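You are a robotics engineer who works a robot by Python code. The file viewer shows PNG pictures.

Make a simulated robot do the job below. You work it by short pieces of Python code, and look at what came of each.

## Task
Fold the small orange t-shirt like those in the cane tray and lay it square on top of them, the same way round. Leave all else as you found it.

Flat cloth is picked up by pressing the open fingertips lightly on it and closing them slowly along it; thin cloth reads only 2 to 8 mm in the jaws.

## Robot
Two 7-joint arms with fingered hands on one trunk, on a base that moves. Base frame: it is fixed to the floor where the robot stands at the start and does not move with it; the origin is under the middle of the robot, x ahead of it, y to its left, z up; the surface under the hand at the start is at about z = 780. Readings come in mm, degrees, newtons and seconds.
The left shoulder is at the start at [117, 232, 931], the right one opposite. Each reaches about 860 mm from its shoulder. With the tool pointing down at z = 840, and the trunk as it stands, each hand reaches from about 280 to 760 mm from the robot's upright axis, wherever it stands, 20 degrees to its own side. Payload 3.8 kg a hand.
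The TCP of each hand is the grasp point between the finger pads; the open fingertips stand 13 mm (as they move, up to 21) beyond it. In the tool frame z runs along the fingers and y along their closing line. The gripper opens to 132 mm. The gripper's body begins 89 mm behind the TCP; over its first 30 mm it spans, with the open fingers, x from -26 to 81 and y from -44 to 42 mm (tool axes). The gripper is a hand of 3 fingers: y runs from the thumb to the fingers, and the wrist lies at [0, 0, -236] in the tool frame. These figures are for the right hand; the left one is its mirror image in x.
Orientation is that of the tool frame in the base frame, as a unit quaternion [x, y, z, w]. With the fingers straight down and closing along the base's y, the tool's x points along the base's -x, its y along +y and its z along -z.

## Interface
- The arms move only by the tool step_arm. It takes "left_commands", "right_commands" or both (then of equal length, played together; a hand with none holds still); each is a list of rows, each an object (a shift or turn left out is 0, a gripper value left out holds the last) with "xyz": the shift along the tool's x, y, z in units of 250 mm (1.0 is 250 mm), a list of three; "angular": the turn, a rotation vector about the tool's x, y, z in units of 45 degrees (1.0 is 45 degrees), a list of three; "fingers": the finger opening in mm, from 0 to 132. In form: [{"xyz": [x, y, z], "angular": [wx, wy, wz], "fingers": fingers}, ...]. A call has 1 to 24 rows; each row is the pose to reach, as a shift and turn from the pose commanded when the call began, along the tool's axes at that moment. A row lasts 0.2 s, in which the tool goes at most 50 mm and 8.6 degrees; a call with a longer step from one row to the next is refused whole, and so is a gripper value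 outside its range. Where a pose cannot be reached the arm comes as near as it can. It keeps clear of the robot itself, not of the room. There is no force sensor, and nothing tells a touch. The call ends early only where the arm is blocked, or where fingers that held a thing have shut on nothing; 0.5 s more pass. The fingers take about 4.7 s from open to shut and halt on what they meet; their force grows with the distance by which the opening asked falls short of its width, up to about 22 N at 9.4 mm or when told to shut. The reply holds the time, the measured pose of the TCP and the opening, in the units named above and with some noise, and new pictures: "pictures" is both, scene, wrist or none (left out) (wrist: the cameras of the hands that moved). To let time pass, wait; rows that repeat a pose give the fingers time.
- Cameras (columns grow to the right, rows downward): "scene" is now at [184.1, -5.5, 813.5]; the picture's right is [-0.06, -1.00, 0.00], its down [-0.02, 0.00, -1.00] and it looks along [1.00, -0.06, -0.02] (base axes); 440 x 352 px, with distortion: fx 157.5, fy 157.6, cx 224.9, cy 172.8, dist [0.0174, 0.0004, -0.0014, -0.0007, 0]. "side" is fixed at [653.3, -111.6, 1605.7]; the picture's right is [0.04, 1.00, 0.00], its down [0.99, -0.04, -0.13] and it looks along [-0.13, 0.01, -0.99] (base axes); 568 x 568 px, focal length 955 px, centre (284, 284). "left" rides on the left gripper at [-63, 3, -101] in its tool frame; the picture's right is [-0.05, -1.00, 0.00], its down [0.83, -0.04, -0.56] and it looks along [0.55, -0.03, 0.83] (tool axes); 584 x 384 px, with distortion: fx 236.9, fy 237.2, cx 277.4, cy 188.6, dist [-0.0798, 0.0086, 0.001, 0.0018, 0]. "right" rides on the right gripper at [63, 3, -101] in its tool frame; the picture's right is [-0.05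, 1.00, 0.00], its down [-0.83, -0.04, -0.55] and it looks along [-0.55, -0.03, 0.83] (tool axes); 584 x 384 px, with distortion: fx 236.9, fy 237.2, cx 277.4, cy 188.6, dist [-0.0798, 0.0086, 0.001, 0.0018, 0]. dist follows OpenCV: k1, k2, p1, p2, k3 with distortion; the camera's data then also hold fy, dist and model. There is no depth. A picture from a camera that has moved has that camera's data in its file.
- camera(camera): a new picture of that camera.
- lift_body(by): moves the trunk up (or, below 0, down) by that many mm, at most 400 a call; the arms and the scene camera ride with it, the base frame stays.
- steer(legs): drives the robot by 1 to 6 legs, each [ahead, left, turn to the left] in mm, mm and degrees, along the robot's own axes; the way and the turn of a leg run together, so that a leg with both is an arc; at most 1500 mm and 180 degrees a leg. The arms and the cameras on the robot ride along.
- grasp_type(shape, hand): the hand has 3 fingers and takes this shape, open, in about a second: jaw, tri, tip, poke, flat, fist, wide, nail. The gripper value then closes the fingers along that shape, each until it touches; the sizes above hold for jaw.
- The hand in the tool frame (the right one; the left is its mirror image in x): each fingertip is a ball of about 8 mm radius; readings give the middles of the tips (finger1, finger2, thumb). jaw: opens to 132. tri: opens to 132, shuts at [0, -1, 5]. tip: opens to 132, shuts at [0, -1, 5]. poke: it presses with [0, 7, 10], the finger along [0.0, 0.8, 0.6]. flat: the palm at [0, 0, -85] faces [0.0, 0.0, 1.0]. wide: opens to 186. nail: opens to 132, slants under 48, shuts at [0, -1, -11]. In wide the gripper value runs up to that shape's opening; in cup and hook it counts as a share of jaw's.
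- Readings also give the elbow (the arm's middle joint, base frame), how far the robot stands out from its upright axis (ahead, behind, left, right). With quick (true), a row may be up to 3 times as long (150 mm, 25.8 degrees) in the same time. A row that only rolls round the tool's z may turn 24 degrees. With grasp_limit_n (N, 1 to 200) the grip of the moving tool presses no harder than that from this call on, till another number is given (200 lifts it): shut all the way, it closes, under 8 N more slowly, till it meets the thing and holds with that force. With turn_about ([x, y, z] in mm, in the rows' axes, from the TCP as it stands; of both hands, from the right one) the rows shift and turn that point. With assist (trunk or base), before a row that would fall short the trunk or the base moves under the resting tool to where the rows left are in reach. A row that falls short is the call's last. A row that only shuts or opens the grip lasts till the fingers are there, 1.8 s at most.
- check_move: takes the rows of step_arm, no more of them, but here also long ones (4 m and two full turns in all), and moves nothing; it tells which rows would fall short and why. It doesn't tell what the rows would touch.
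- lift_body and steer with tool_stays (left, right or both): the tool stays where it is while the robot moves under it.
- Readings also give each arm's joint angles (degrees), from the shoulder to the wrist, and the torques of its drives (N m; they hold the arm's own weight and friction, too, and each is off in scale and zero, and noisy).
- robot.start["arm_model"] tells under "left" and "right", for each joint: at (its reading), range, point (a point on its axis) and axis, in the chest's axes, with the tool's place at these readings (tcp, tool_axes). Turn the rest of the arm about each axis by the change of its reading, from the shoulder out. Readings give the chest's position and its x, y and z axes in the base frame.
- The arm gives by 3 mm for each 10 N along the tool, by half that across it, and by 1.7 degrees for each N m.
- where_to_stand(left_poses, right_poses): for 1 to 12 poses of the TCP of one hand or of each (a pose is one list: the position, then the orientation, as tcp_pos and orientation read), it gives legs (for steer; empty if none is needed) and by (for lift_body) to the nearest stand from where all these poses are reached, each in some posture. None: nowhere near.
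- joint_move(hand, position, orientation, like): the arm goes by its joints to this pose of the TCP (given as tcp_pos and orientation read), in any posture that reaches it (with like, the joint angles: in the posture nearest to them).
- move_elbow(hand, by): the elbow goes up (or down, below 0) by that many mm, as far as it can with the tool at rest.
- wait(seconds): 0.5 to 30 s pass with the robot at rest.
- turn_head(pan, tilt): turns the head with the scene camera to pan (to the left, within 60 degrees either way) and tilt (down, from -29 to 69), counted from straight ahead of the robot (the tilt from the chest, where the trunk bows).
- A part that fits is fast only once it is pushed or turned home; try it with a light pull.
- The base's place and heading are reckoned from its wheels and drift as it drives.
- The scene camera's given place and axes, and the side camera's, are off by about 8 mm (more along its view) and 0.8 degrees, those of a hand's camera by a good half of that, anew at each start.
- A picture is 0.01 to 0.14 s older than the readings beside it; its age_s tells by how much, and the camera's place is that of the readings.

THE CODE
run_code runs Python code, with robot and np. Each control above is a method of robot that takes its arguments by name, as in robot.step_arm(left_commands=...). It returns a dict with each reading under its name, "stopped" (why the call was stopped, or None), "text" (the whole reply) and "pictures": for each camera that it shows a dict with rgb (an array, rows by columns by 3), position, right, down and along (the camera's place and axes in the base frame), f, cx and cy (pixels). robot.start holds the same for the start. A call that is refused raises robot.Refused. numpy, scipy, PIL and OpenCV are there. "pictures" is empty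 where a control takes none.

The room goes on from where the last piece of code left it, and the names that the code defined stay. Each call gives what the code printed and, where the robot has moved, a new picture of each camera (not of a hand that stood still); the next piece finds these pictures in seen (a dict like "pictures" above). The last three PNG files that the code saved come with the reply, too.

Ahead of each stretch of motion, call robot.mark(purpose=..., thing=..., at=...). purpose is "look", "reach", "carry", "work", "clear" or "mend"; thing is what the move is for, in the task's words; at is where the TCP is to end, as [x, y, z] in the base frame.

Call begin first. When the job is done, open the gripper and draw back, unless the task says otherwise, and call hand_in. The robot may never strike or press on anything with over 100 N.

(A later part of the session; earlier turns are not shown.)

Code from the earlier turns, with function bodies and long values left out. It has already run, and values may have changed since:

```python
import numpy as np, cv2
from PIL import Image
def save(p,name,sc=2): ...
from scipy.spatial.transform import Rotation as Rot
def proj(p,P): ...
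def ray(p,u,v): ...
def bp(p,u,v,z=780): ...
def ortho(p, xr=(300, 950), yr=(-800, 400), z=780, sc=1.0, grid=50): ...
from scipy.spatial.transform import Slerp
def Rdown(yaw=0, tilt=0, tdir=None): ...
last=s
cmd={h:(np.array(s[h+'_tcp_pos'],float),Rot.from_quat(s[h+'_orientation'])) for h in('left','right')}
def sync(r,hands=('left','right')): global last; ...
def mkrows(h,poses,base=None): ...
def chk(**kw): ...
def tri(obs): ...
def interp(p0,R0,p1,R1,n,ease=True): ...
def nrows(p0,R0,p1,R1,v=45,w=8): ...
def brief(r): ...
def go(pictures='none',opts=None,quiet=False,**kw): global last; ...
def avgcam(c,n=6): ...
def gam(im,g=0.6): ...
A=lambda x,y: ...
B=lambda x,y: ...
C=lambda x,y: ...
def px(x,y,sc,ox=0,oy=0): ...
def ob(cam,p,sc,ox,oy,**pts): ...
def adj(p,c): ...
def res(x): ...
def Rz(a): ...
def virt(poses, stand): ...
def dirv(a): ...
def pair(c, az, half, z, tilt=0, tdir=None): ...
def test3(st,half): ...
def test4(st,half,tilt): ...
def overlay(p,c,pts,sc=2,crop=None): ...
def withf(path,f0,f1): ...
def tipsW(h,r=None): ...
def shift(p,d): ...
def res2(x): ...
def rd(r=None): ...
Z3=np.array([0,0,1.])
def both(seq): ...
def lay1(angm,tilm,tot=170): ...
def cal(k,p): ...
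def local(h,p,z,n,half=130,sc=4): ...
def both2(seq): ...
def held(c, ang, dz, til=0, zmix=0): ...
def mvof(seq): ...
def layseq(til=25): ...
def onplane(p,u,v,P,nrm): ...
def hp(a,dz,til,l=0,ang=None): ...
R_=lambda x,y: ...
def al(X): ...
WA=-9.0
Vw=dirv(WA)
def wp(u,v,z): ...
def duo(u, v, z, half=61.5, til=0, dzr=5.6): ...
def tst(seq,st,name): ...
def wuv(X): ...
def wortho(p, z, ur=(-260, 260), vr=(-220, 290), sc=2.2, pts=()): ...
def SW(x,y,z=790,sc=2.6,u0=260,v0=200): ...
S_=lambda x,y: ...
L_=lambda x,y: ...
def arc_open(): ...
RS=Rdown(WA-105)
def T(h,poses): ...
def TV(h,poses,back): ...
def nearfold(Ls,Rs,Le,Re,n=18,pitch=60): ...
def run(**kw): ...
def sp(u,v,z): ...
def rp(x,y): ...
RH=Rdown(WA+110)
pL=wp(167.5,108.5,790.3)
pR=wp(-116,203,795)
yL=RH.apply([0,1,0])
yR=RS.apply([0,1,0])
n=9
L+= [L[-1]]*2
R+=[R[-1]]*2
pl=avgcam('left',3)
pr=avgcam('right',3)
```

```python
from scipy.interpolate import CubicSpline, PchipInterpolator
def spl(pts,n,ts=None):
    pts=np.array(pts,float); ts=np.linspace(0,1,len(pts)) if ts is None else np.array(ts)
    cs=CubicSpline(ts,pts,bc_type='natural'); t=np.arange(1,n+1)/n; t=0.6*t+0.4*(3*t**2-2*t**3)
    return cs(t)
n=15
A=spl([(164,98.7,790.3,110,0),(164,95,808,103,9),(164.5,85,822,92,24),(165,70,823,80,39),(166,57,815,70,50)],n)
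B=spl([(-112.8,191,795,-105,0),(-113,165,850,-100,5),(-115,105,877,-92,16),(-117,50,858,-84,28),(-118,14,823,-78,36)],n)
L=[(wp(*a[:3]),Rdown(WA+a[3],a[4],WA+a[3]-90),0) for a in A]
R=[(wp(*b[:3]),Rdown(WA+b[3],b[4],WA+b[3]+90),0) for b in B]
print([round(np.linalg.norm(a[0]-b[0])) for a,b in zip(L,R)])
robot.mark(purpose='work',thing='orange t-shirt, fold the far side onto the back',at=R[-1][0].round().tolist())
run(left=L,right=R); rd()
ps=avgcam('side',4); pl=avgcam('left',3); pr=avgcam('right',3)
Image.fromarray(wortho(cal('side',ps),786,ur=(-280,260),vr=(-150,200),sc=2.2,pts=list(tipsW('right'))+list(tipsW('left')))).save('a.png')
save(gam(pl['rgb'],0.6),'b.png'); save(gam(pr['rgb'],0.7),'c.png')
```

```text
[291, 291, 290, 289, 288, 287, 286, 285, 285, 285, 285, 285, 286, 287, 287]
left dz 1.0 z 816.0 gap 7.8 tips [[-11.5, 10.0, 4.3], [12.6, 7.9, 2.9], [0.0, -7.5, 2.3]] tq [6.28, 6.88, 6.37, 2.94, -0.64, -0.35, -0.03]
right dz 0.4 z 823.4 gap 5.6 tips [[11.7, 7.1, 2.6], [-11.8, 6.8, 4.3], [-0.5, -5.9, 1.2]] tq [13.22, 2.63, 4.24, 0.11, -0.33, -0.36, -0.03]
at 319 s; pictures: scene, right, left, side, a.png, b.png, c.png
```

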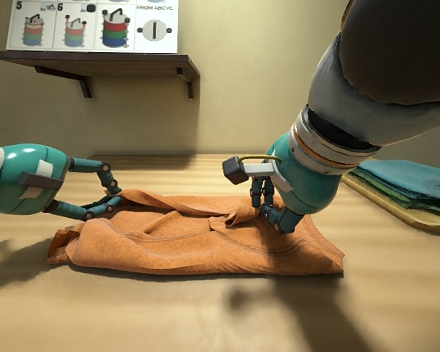

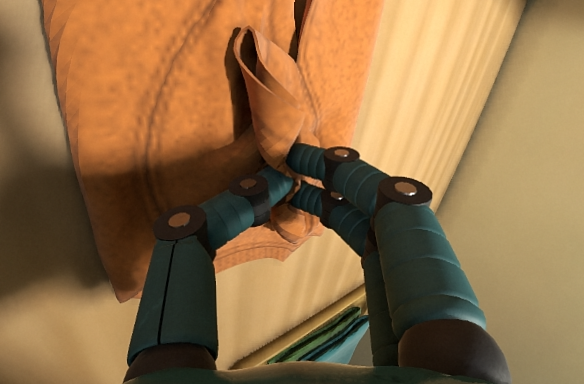

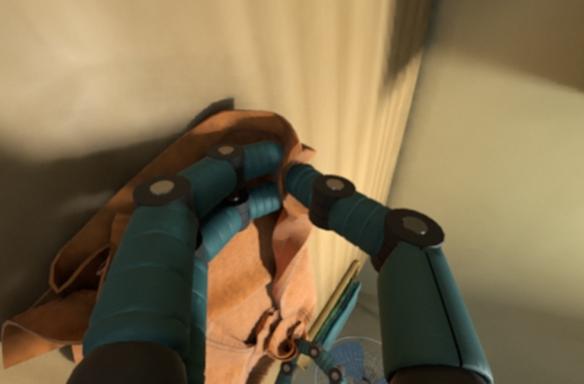

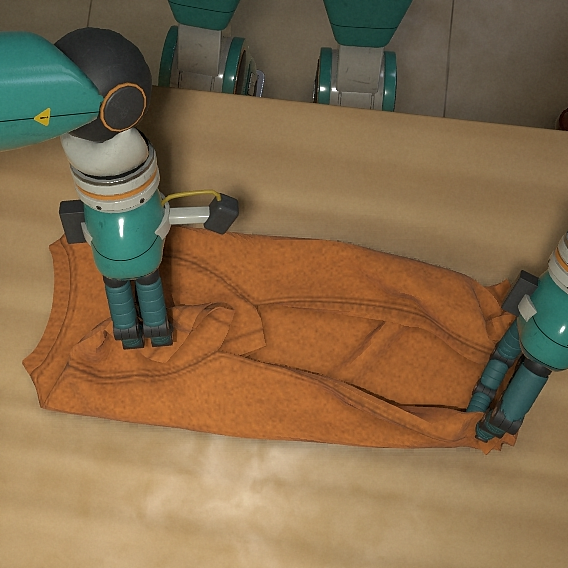

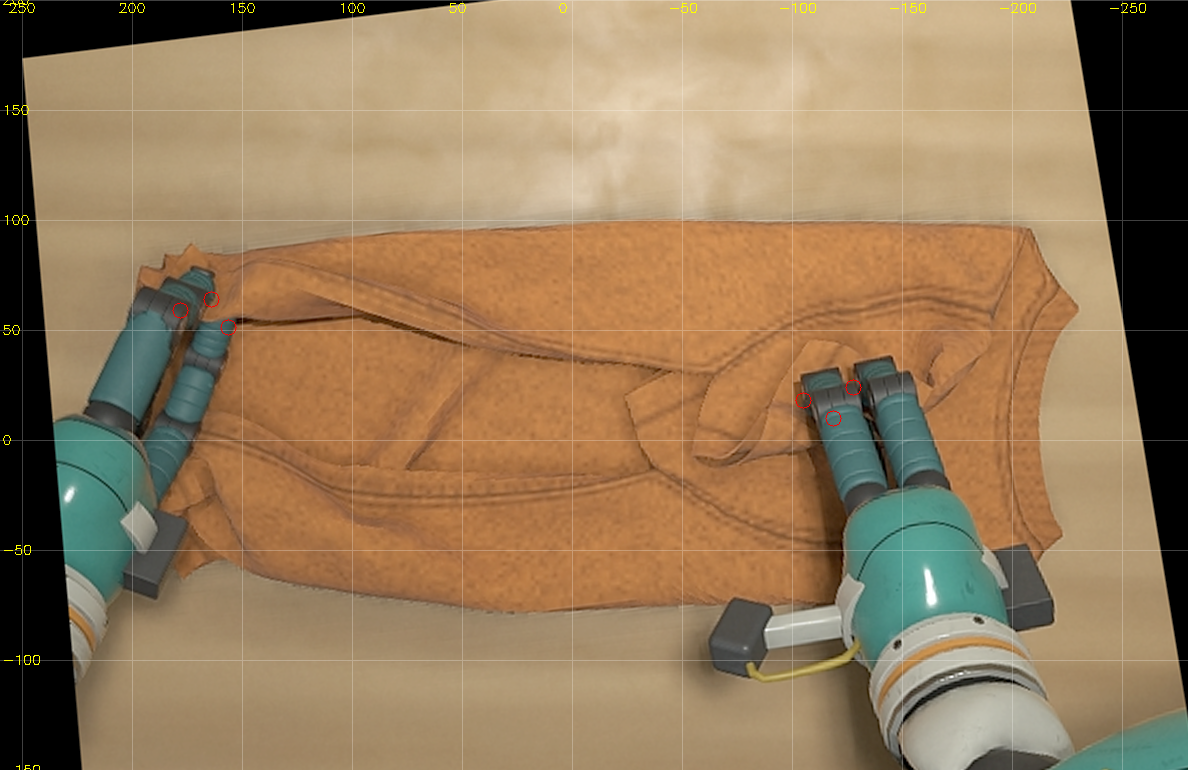

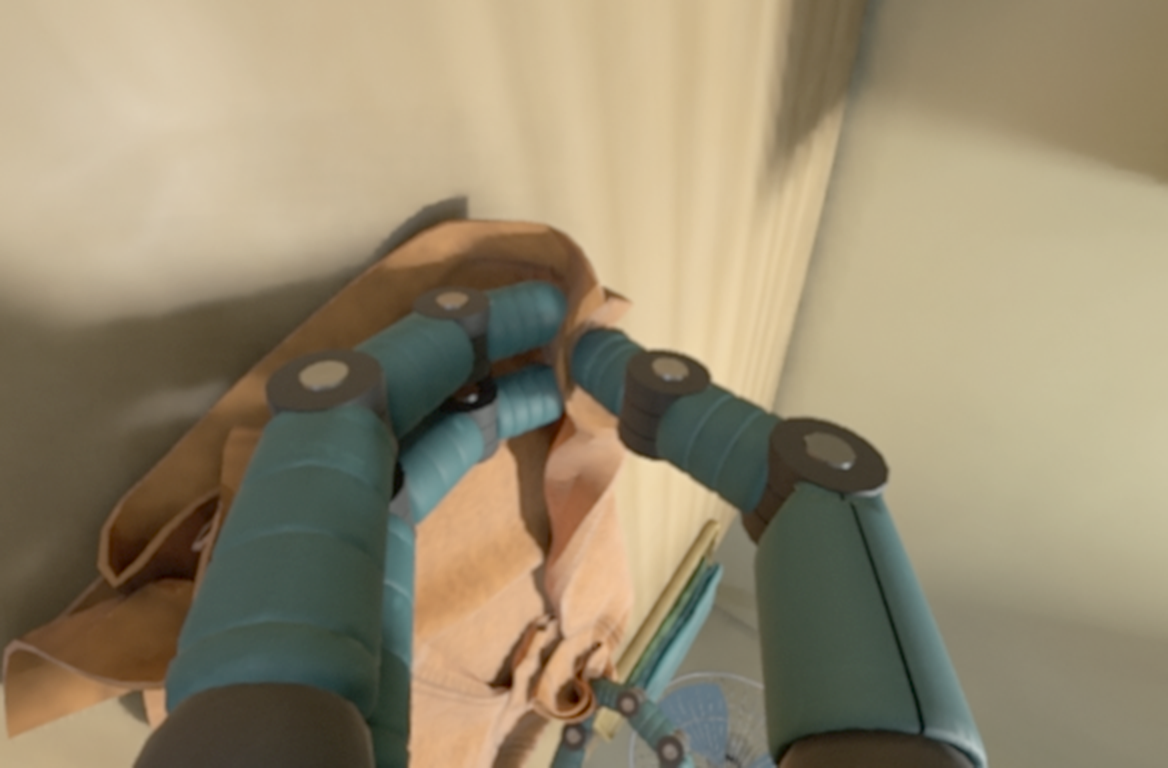

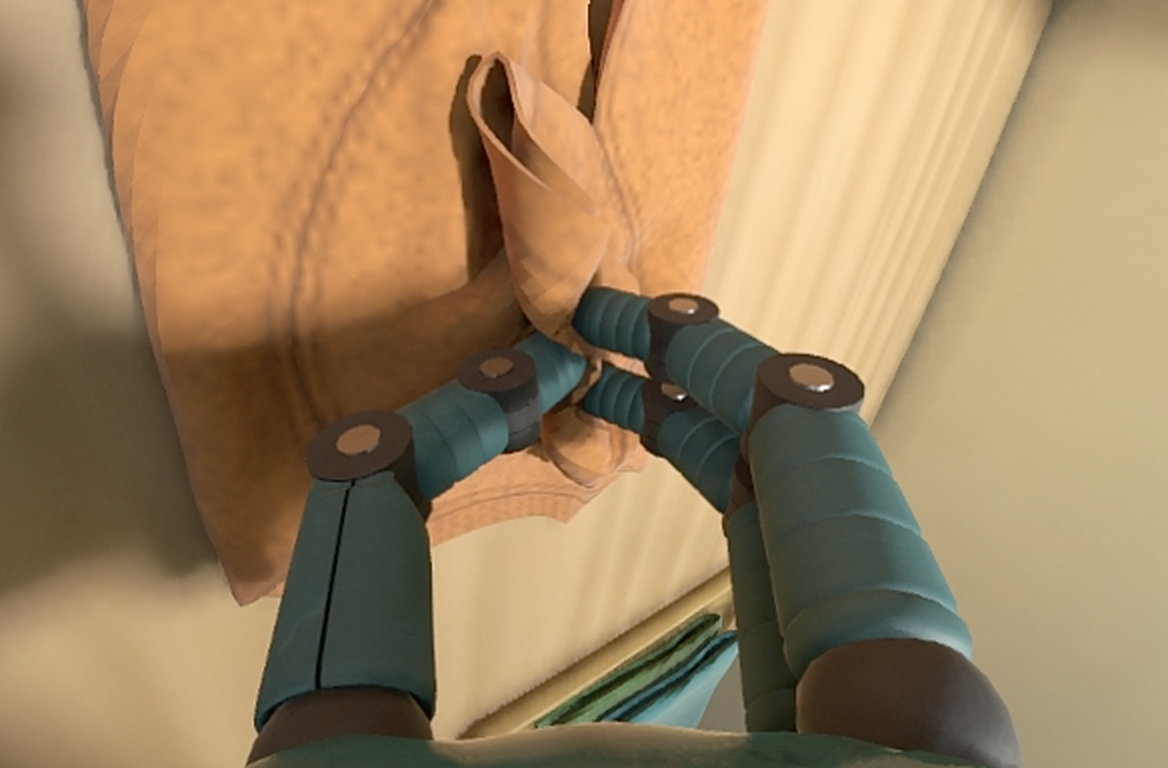

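```python
def tipsof(h,p,R,f):
    s=1 if h=='right' else -1
    g=max(f,0)/2
    return R.apply(np.array([[12*s,g+8,5],[-12*s,g+8,5],[0,-g-9,4.]]))+p
def tcp_for(h,which,X,R,f):
    t=tipsof(h,np.zeros(3),R,f); o=t[2] if which=='thumb' else t[:2].mean(0)
    return np.asarray(X,float)-o
print([wuv(t) for t in tipsW('left')],[wuv(t) for t in tipsW('right')])
RL1=Rdown(WA+70,18,WA-20); RR1=Rdown(WA-78,5,WA+12)
pL1=tcp_for('left','thumb',wp(166,86,815),RL1,24)
pR1=tcp_for('right','fingers',wp(-121,42,816),RR1,26)
print(wuv(pL1),[wuv(t) for t in tipsof('left',pL1,RL1,24)],wuv(pR1),[wuv(t) for t in tipsof('right',pR1,RR1,26)])
n=7
# fingers open first, the hand follows
fL=[10,14,18,22,24,24,24]; fR=[9,13,18,23,26,26,26]
def lag(p0,R0,p1,R1,ts):
    sl=Slerp([0,1],Rot.concatenate([R0,R1])); return [(p0*(1-t)+p1*t,sl(t)) for t in ts]
ts=[0,0.08,0.25,0.47,0.69,0.88,1]
L=[(p,R,f) for (p,R),f in zip(lag(*cmd['left'],pL1,RL1,ts),fL)]
R=[(p,R,f) for (p,R),f in zip(lag(*cmd['right'],pR1,RR1,ts),fR)]
for q in L: print([wuv(t) for t in tipsof('left',*q)])
for q in R: print([wuv(t) for t in tipsof('right',*q)])
print(chk(left=L,right=R))
```

```text
[array([178.,  59., 806.]), array([156.,  51., 808.]), array([164.,  64., 820.])] [array([-105.,   18.,  825.]), array([-128.,   24.,  824.]), array([-119.,   10.,  819.])]
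[173.  66. 812.] [array([191.,  54., 801.]), array([168.,  46., 801.]), array([166.,  86., 815.])] [-125.   21.  819.] [array([-109.,   40.,  816.]), array([-133.,   44.,  816.]), array([-130.,    0.,  813.])]
[array([179.,  57., 802.]), array([156.,  49., 802.]), array([162.,  68., 823.])]
[array([180.,  56., 800.]), array([158.,  48., 800.]), array([162.,  71., 824.])]
[array([182.,  55., 799.]), array([160.,  46., 799.]), array([162.,  74., 823.])]
[array([185.,  53., 799.]), array([162.,  45., 799.]), array([163.,  79., 822.])]
[array([188.,  53., 799.]), array([165.,  45., 799.]), array([164.,  82., 819.])]
[array([189.,  53., 801.]), array([167.,  45., 801.]), array([165.,  85., 817.])]
[array([191.,  54., 801.]), array([168.,  46., 801.]), array([166.,  86., 815.])]
[array([-104.,   24.,  826.]), array([-127.,   29.,  826.]), array([-120.,    6.,  812.])]
[array([-104.,   27.,  827.]), array([-127.,   32.,  827.]), array([-121.,    4.,  811.])]
[array([-105.,   30.,  826.]), array([-128.,   35.,  826.]), array([-123.,    2.,  810.])]
[array([-106.,   34.,  824.]), array([-129.,   39.,  824.]), array([-125.,    0.,  810.])]
[array([-107.,   38.,  821.]), array([-130.,   43.,  821.]), array([-127.,   -1.,  811.])]
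[array([-108.,   39.,  818.]), array([-132.,   44.,  818.]), array([-129.,   -0.,  812.])]
[array([-109.,   40.,  816.]), array([-133.,   44.,  816.]), array([-130.,    0.,  813.])]
every row is in reach
left fingertips at the last pose, as now bent (base frame): [[671.0, 75.0, 806.0], [661.0, 53.0, 808.0], [680.0, 57.0, 813.0]]
right fingertips at the last pose, as now bent (base frame): [[587.0, -215.0, 817.0], [589.0, -239.0, 816.0], [575.0, -228.0, 818.0]]
at 319 s; pictures: scene, side
```

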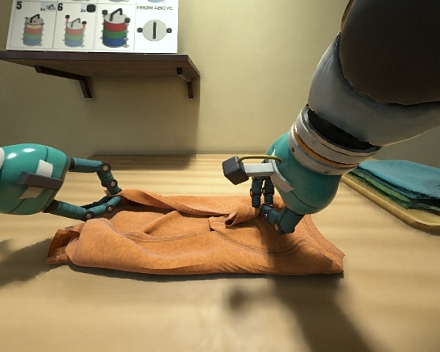

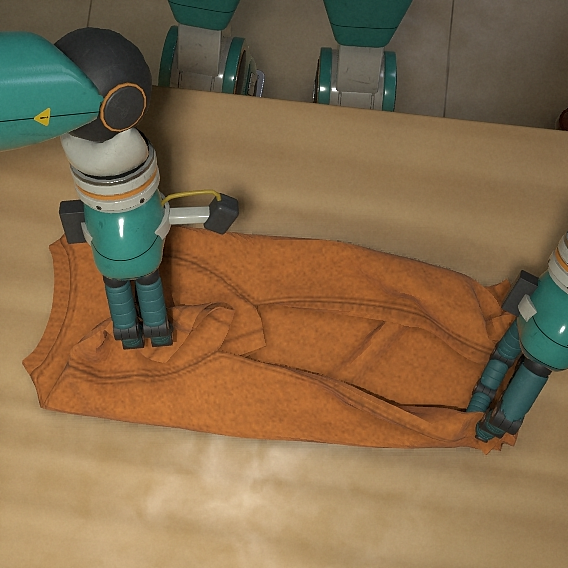

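```python
robot.mark(purpose='work',thing='orange t-shirt, lay the far side flap down',at=pL1.round().tolist())
run(left=L,right=R); rd()
def look(z=786,ur=(-280,260),vr=(-150,200),sc=2.2):
    global ps,pl,pr
    ps=avgcam('side',4); pl=avgcam('left',3); pr=avgcam('right',3)
    Image.fromarray(wortho(cal('side',ps),z,ur=ur,vr=vr,sc=sc,pts=list(tipsW('right'))+list(tipsW('left')))).save('a.png')
    save(gam(pl['rgb'],0.6),'b.png'); save(gam(pr['rgb'],0.7),'c.png')
    print([wuv(t) for t in tipsW('left')],[wuv(t) for t in tipsW('right')])
look()
```

```text
left dz 0.5 z 812.8 gap 22.7 tips [[-12.0, 19.7, 4.7], [12.6, 19.3, 5.0], [0.0, -21.7, 3.8]] tq [8.22, 7.08, 8.06, 1.23, -0.27, -0.3, -0.06]
right dz 0.2 z 819.4 gap 25.2 tips [[11.3, 20.8, 5.0], [-11.9, 20.2, 4.0], [0.2, -21.4, 4.2]] tq [15.17, 2.83, 4.71, -1.19, -0.14, 0.09, 0.02]
[array([190.,  54., 802.]), array([167.,  46., 802.]), array([165.,  87., 816.])] [array([-110.,   39.,  816.]), array([-133.,   43.,  817.]), array([-130.,    0.,  813.])]
at 321 s; pictures: scene, right, left, side, a.png, b.png, c.png
```

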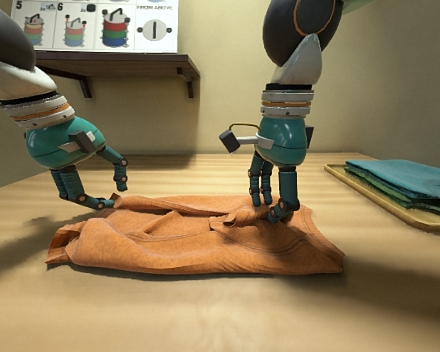

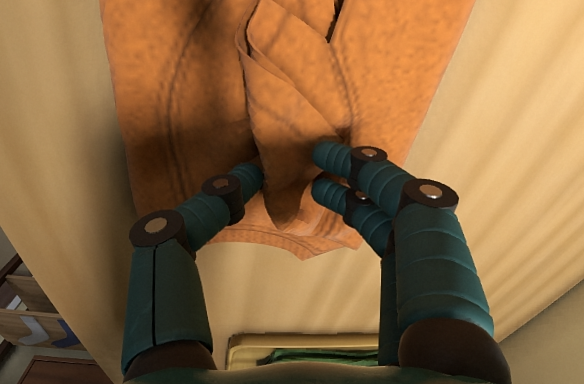

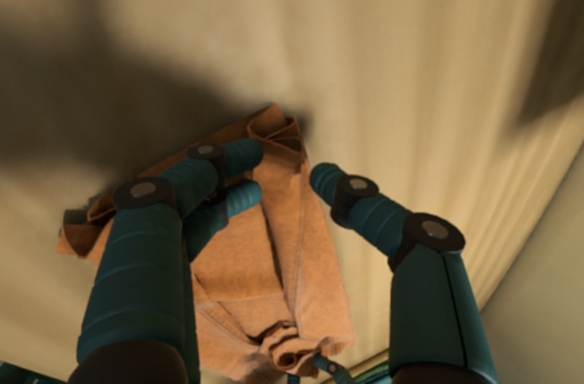

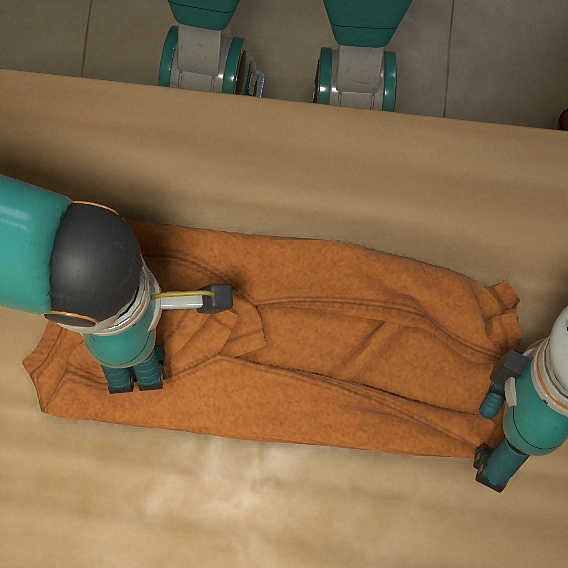

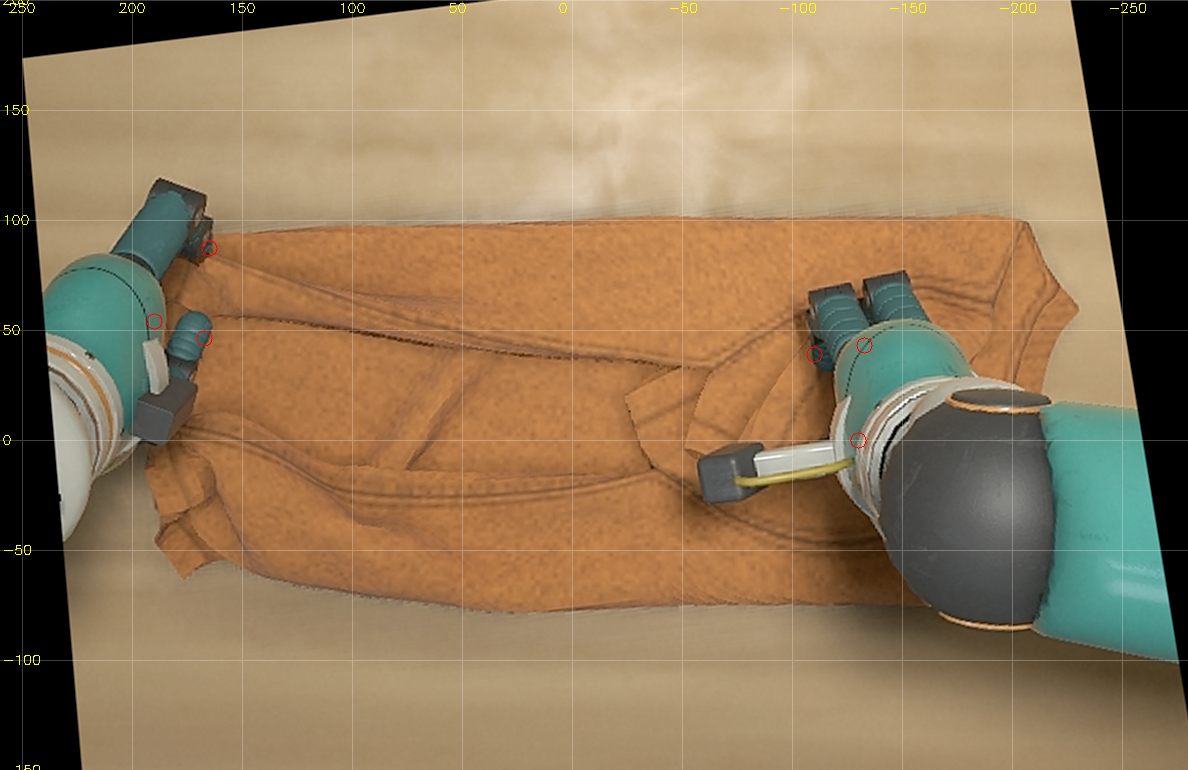

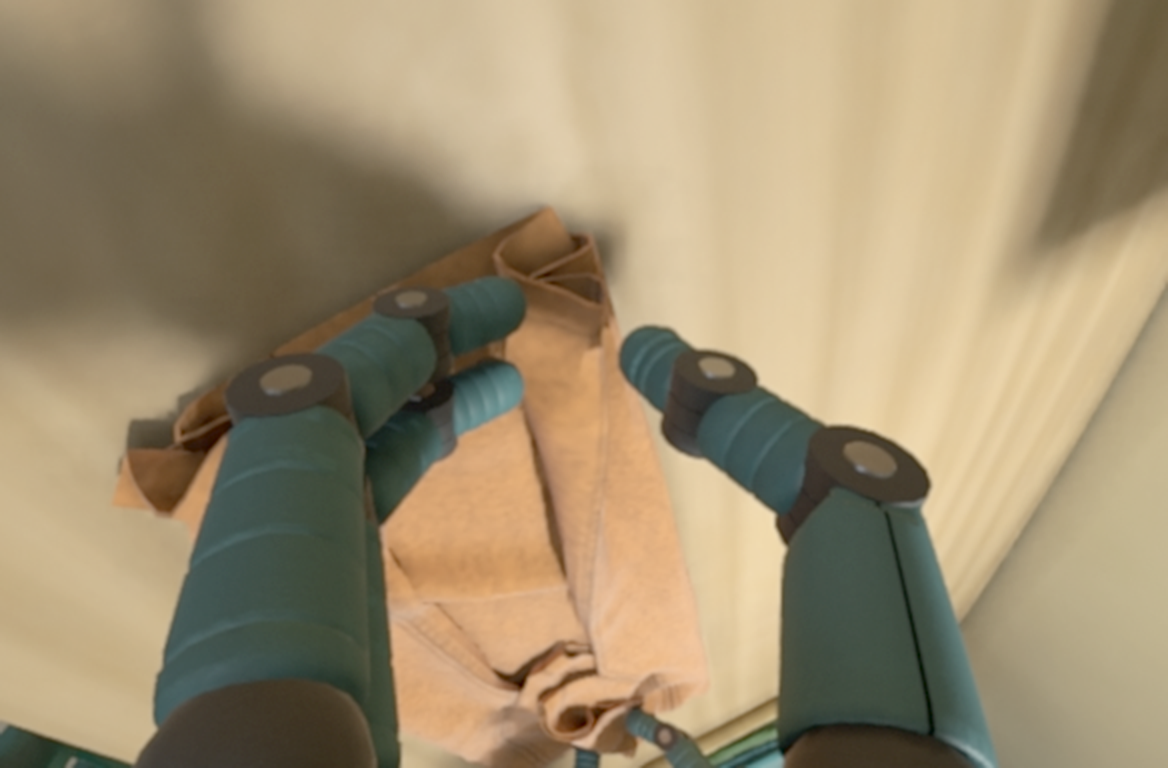

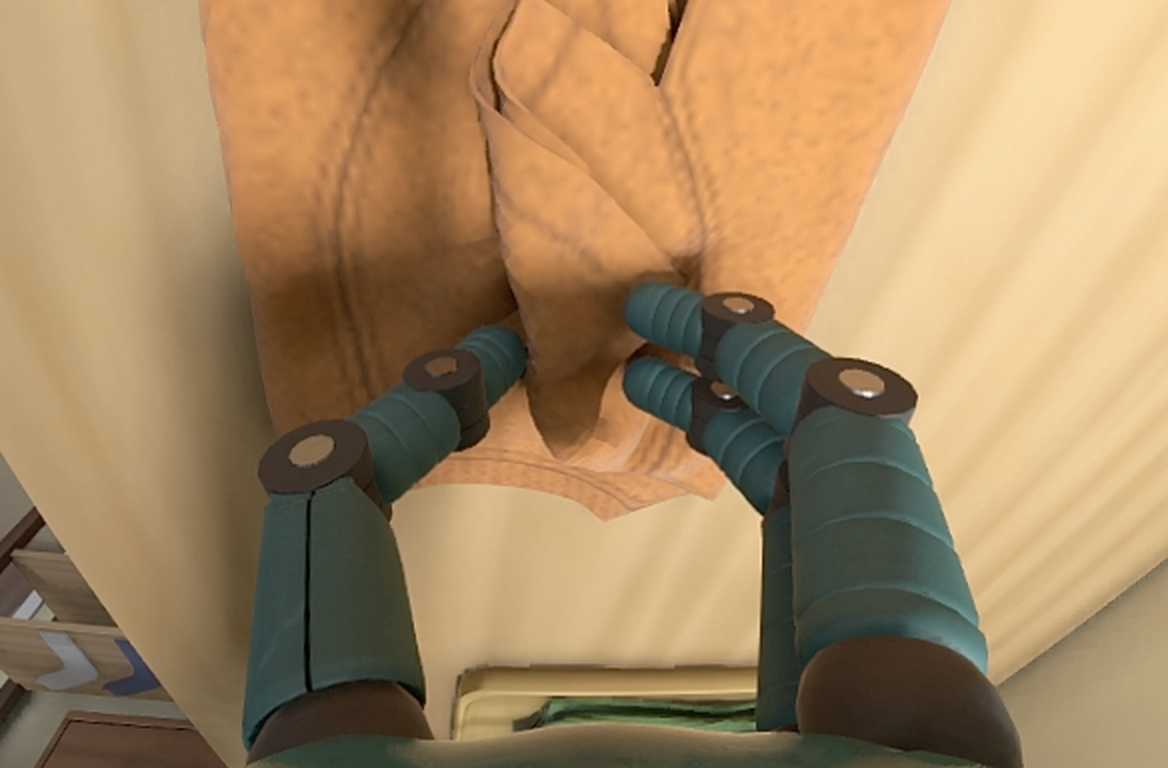

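```python
pl=avgcam('left',10)
def crop(p,box,sc,name,g=0.6):
    im=Image.fromarray(gam(p['rgb'],g)).crop(box); im=im.resize((im.width*sc,im.height*sc),Image.BICUBIC); im.save(name)
crop(pl,(215,85,345,215),7,'a.png',0.55)
crop(pl,(240,300,360,384),8,'b.png',0.9)
psc=avgcam('scene',10); crop(psc,(30,160,370,290),4,'c.png',0.8)
```

```text
at 321 s; pictures: a.png, b.png, c.png
```

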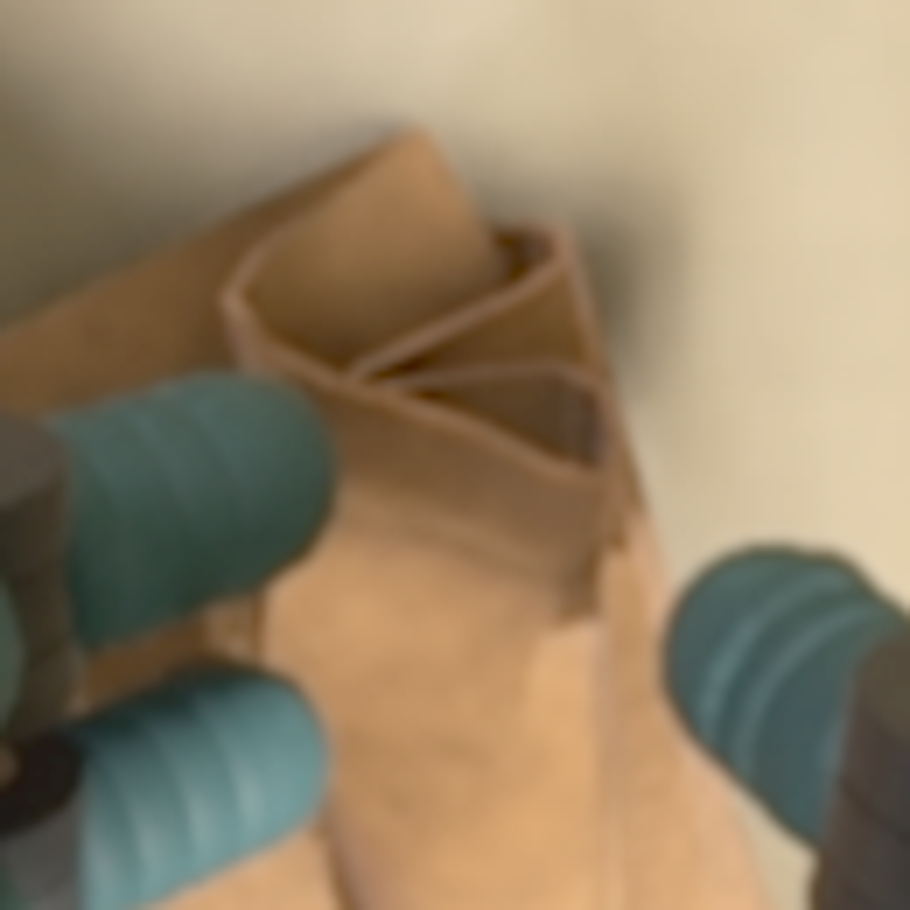

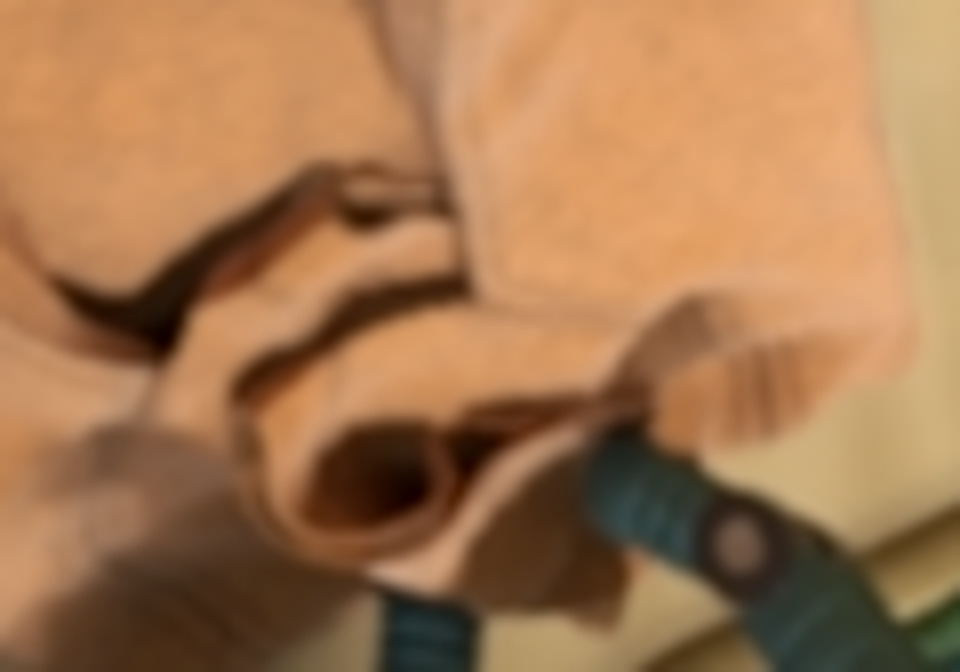

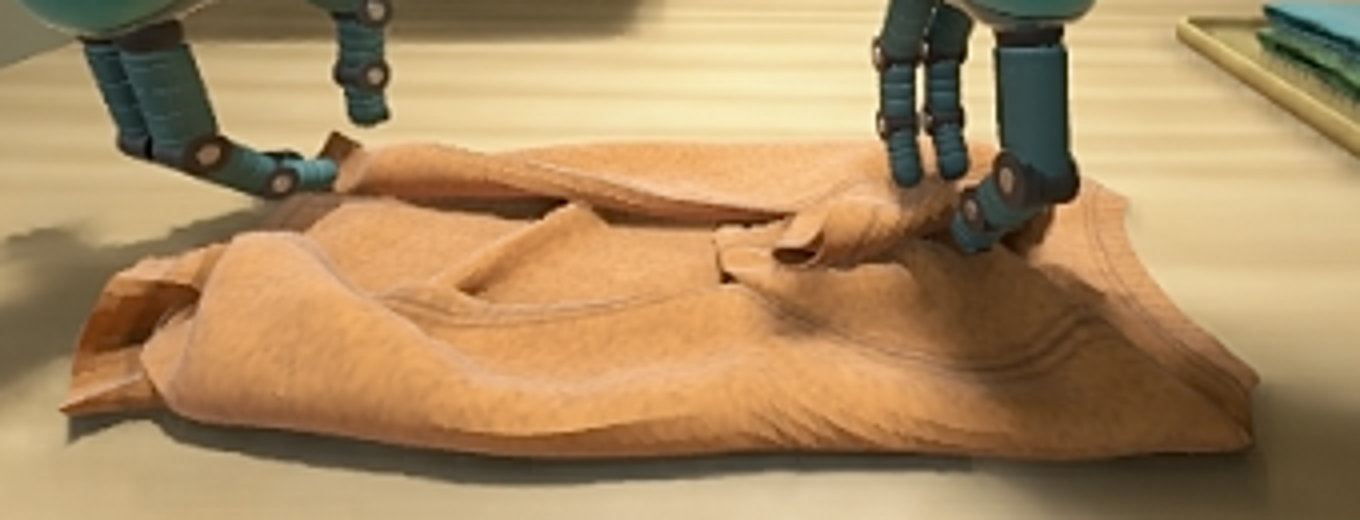

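```python
cl=cal('left',pl); cs_=cal('scene',psc); cr=cal('right',pr); cd=cal('side',ps)
def sp(x,y): return 30+x/4,160+y/4
def lp(x,y): return 215+x/7,85+y/7
for nm,o in dict(tailcorner=[(cl,*lp(600,470)),(cs_,*sp(335,133))],ridge=[(cl,*lp(228,300)),(cs_,*sp(333,185))],thumb=[(cl,*lp(770,650)),(cs_,*sp(368,108))]).items():
    X,e=tri(o); print(nm,wuv(X),e)
# sleeve: cuff loop seen in scene and right cameras
X,e=tri([(cr,478/2,85/2),(cs_,*sp(815,245))]); print('cuff',wuv(X),e)
for z in (790,800,810): print(z,wuv(bp(cr,700/2,265/2,z)),wuv(bp(cr,520/2,300/2,z)),wuv(bp(cr,565/2,455/2,z)), wuv(bp(cl,*lp(600,470),z)),wuv(bp(cl,*lp(228,300),z)),wuv(bp(cl,*lp(560,230),z)),wuv(bp(cl,*lp(420,130),z-17)))
for P in tipsW('right'): print(proj(cs_,P), (proj(cs_,P)-[30,160])*4, (proj(cl,P)-[240,300])*8)
for z in (790,800,810): print([((proj(cl,wp(-110,v,z))-[240,300])*8).round().tolist() for v in (0,20,40)])
```

```text
tailcorner [180.  80. 809.] [[2.9, 1.1], [-0.6, 0.6]]
ridge [187.  67. 781.] [[13.2, 5.2], [-4.0, 2.6]]
thumb [166.  87. 819.] [[4.7, 2.0], [-0.8, 1.0]]
cuff [-69.  -9. 809.] [[-0.3, 3.1], [-0.7, 0.0]]
790 [-106.   60.  790.] [-125.    7.  790.] [-187.   32.  790.] [170.  84. 790.] [196.  59. 790.] [191.  86. 790.] [197.  81. 773.]
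800 [-103.   56.  800.] [-120.    6.  800.] [-178.   30.  800.] [176.  81. 800.] [200.  59. 800.] [196.  83. 800.] [200.  79. 783.]
810 [-100.   51.  810.] [-116.    6.  810.] [-169.   27.  810.] [182.  78. 810.] [204.  58. 810.] [200.  80. 810.] [204.  76. 793.]
[254.36264449 200.92894193] [897.45057794 163.71576773] [666.4053322 489.8533814]
[266.21857556 199.24240649] [944.87430224 156.96962597] [711.74471295 519.14957897]
[270.38771943 215.37436283] [961.55087771 221.49745133] [465.3660893 605.643375 ]
[[387.0, 429.0], [495.0, 377.0], [603.0, 324.0]]
[[408.0, 491.0], [519.0, 438.0], [628.0, 384.0]]
[[430.0, 556.0], [543.0, 501.0], [655.0, 446.0]]
at 321 s; pictures: none, as the robot has not moved
```

```python
n=14
A=spl([(165,87,816,70,18),(169,92,805,55,-2),(170,66,799,35,-10),(168,33,796,8,-5)],n,[0,.33,.64,1])
B=spl([(-121,41,816,-78,5),(-118,43,808,-78,-6),(-120,0,805,-78,-12),(-122,-52,802,-78,-12)],n,[0,.25,.6,1])
L=[];R=[]
for a in A:
    Q=Rdown(WA+a[3],a[4],WA+a[3]-90); L.append((tcp_for('left','thumb',wp(*a[:3]),Q,24),Q,24))
for b in B:
    Q=Rdown(WA+b[3],b[4],WA+b[3]+90); R.append((tcp_for('right','fingers',wp(*b[:3]),Q,26),Q,26))
def steps(h,P):
    p0,R0=cmd[h]; o=[]
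    for q in P: o.append((round(float(np.linalg.norm(q[0]-p0))),round(float(np.degrees((R0.inv()*q[1]).magnitude())),1))); p0,R0=q[0],q[1]
    return o
print(steps('left',L))
for q in L: print([wuv(t) for t in tipsof('left',*q)])
robot.mark(purpose='work',thing='orange t-shirt, smooth the far flap and sleeve',at=R[-1][0].round().tolist())
run(left=L,right=R); rd(); look()
```

```text
[(3, 3.8), (3, 4.6), (3, 5.2), (3, 5.6), (2, 5.8), (4, 5.9), (6, 6.0), (7, 6.0), (7, 6.0), (6, 5.9), (5, 5.7), (4, 5.3), (4, 4.7), (3, 3.9)]
[array([192.,  57., 803.]), array([169.,  48., 803.]), array([166.,  89., 814.])]
[array([194.,  60., 803.]), array([172.,  50., 803.]), array([166.,  91., 812.])]
[array([197.,  62., 804.]), array([175.,  51., 804.]), array([167.,  93., 810.])]
[array([200.,  65., 805.]), array([179.,  52., 805.]), array([168.,  94., 807.])]
[array([202.,  65., 805.]), array([183.,  52., 805.]), array([169.,  92., 805.])]
[array([205.,  64., 806.]), array([187.,  48., 806.]), array([170.,  87., 803.])]
[array([207.,  60., 806.]), array([190.,  43., 806.]), array([170.,  80., 801.])]
[array([209.,  55., 806.]), array([194.,  37., 806.]), array([170.,  72., 800.])]
[array([210.,  51., 805.]), array([197.,  31., 805.]), array([170.,  63., 799.])]
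[array([211.,  48., 804.]), array([200.,  26., 804.]), array([170.,  55., 798.])]
[array([211.,  45., 802.]), array([203.,  22., 802.]), array([169.,  48., 797.])]
[array([211.,  43., 801.]), array([205.,  19., 801.]), array([169.,  42., 797.])]
[array([211.,  41., 800.]), array([206.,  17., 800.]), array([168.,  37., 796.])]
[array([210.,  39., 799.]), array([207.,  15., 799.]), array([168.,  33., 796.])]
left dz 0.2 z 802.0 gap 23.0 tips [[-12.0, 19.7, 4.7], [12.6, 19.3, 5.0], [0.0, -21.7, 3.8]] tq [9.29, 5.64, 8.11, 0.95, -0.12, 0.05, 0.06]
right dz -0.2 z 811.1 gap 25.5 tips [[11.8, 20.4, 6.3], [-11.9, 20.2, 4.0], [0.2, -21.4, 4.2]] tq [14.38, 3.16, 4.81, -0.77, 0.25, -0.12, -0.04]
[array([209.,  39., 799.]), array([206.,  15., 799.]), array([167.,  33., 796.])] [array([-111.,  -55.,  801.]), array([-134.,  -50.,  803.]), array([-131.,  -93.,  811.])]
at 324 s; pictures: scene, right, left, side, a.png, b.png, c.png
```

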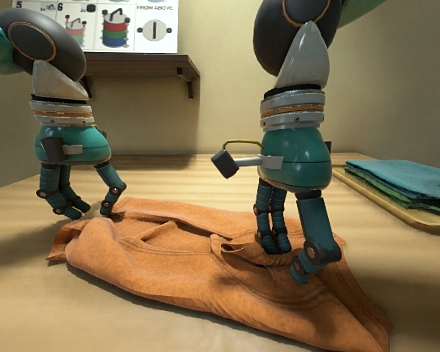

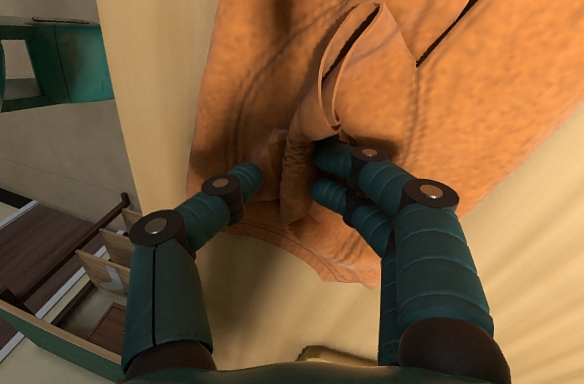

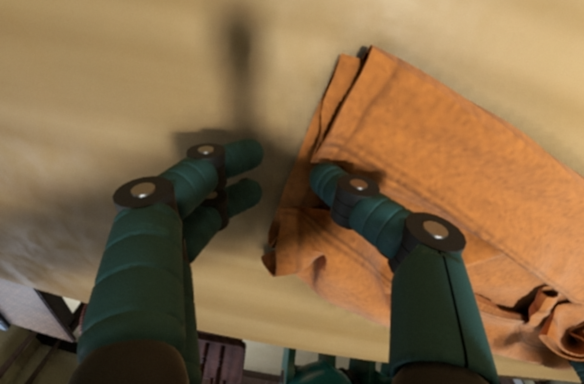

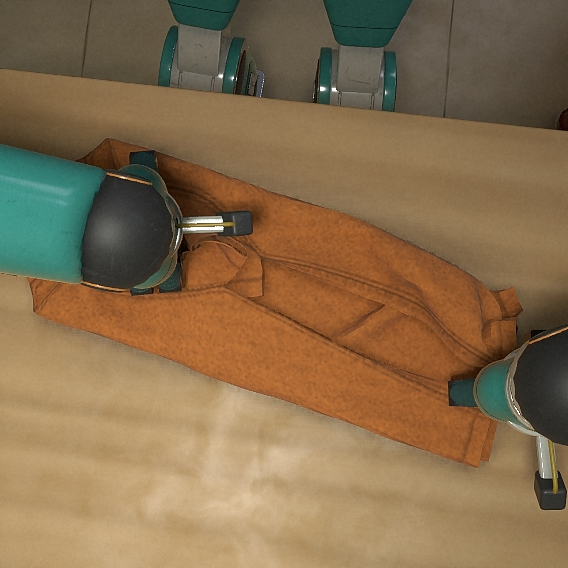

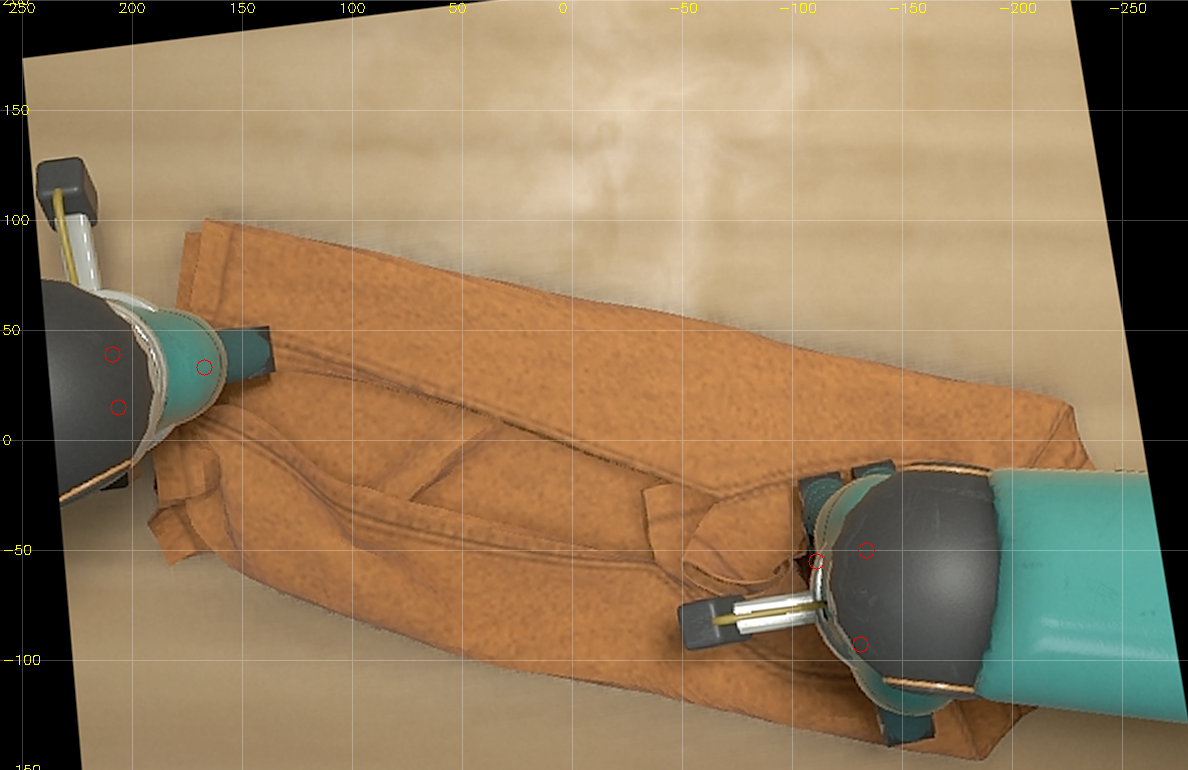

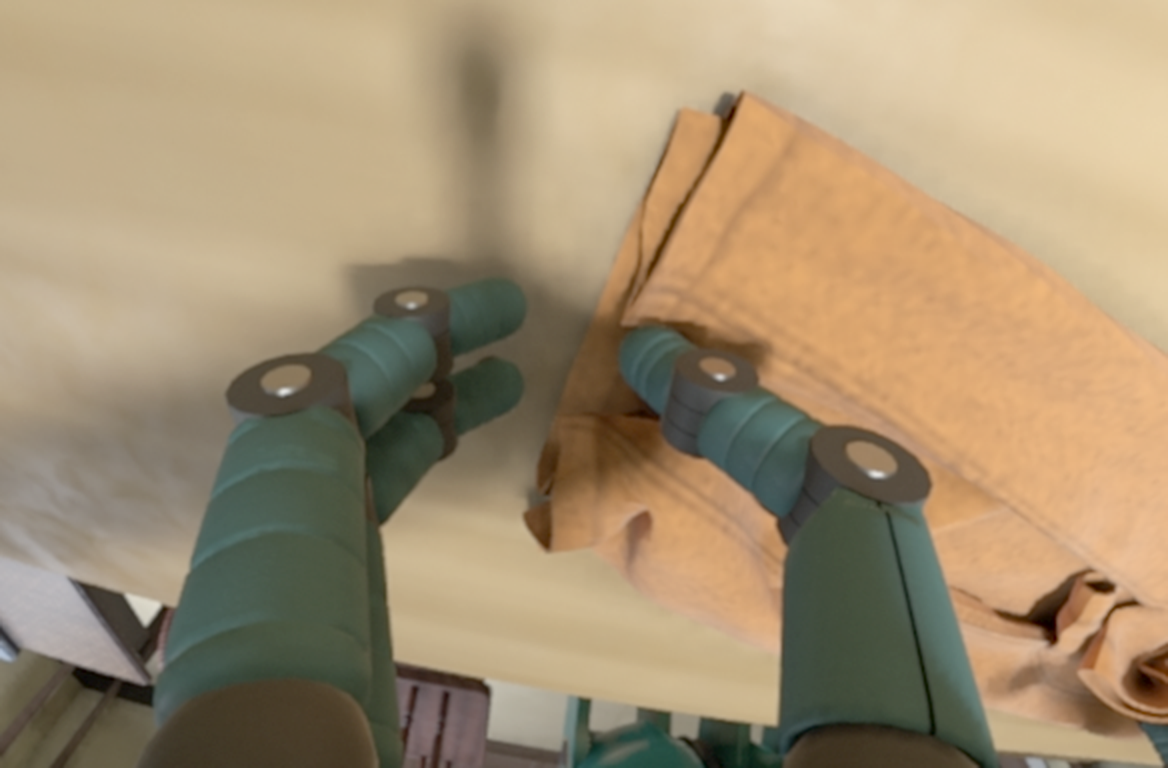

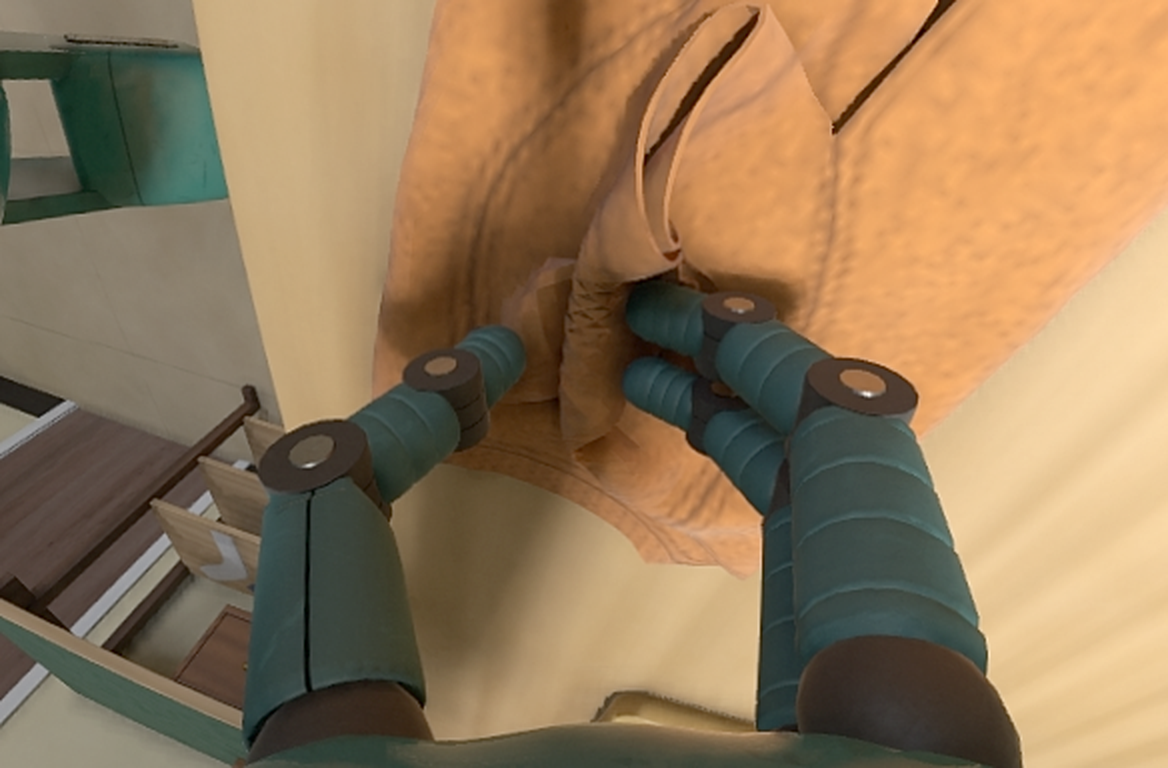

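```python
Q=cmd['right'][1]; p0=cmd['right'][0]
R=[(p0+Vw*dv+Z3*dz,Q,26) for dv,dz in [(0,3),(-1,6),(-4,8),(-9,9),(-15,9.5),(-19,9.5)]]
robot.mark(purpose='work',thing='orange t-shirt, turn the far sleeve tip out flat',at=R[-1][0].round().tolist())
run(right=R); rd(); look(vr=(-190,160))
psc=avgcam('scene',6); crop(psc,(130,190,420,352),4,'b.png',0.8)
```

```text
left dz 0.1 z 801.9 gap 23.0 tips [[-12.0, 19.7, 4.7], [12.6, 19.3, 5.0], [0.0, -21.7, 3.8]] tq [9.8, 5.81, 8.37, 1.28, -0.19, 0.15, -0.03]
right dz 0.0 z 820.8 gap 25.5 tips [[12.0, 22.2, 5.8], [-11.9, 20.2, 4.0], [0.2, -21.4, 4.2]] tq [14.62, 3.15, 4.69, -0.59, 0.07, 0.1, 0.02]
[array([209.,  39., 799.]), array([206.,  15., 799.]), array([167.,  33., 796.])] [array([-111.,  -73.,  811.]), array([-135.,  -70.,  813.]), array([-132., -112.,  821.])]
at 326 s; pictures: scene, right, side, a.png, c.png, b.png
```

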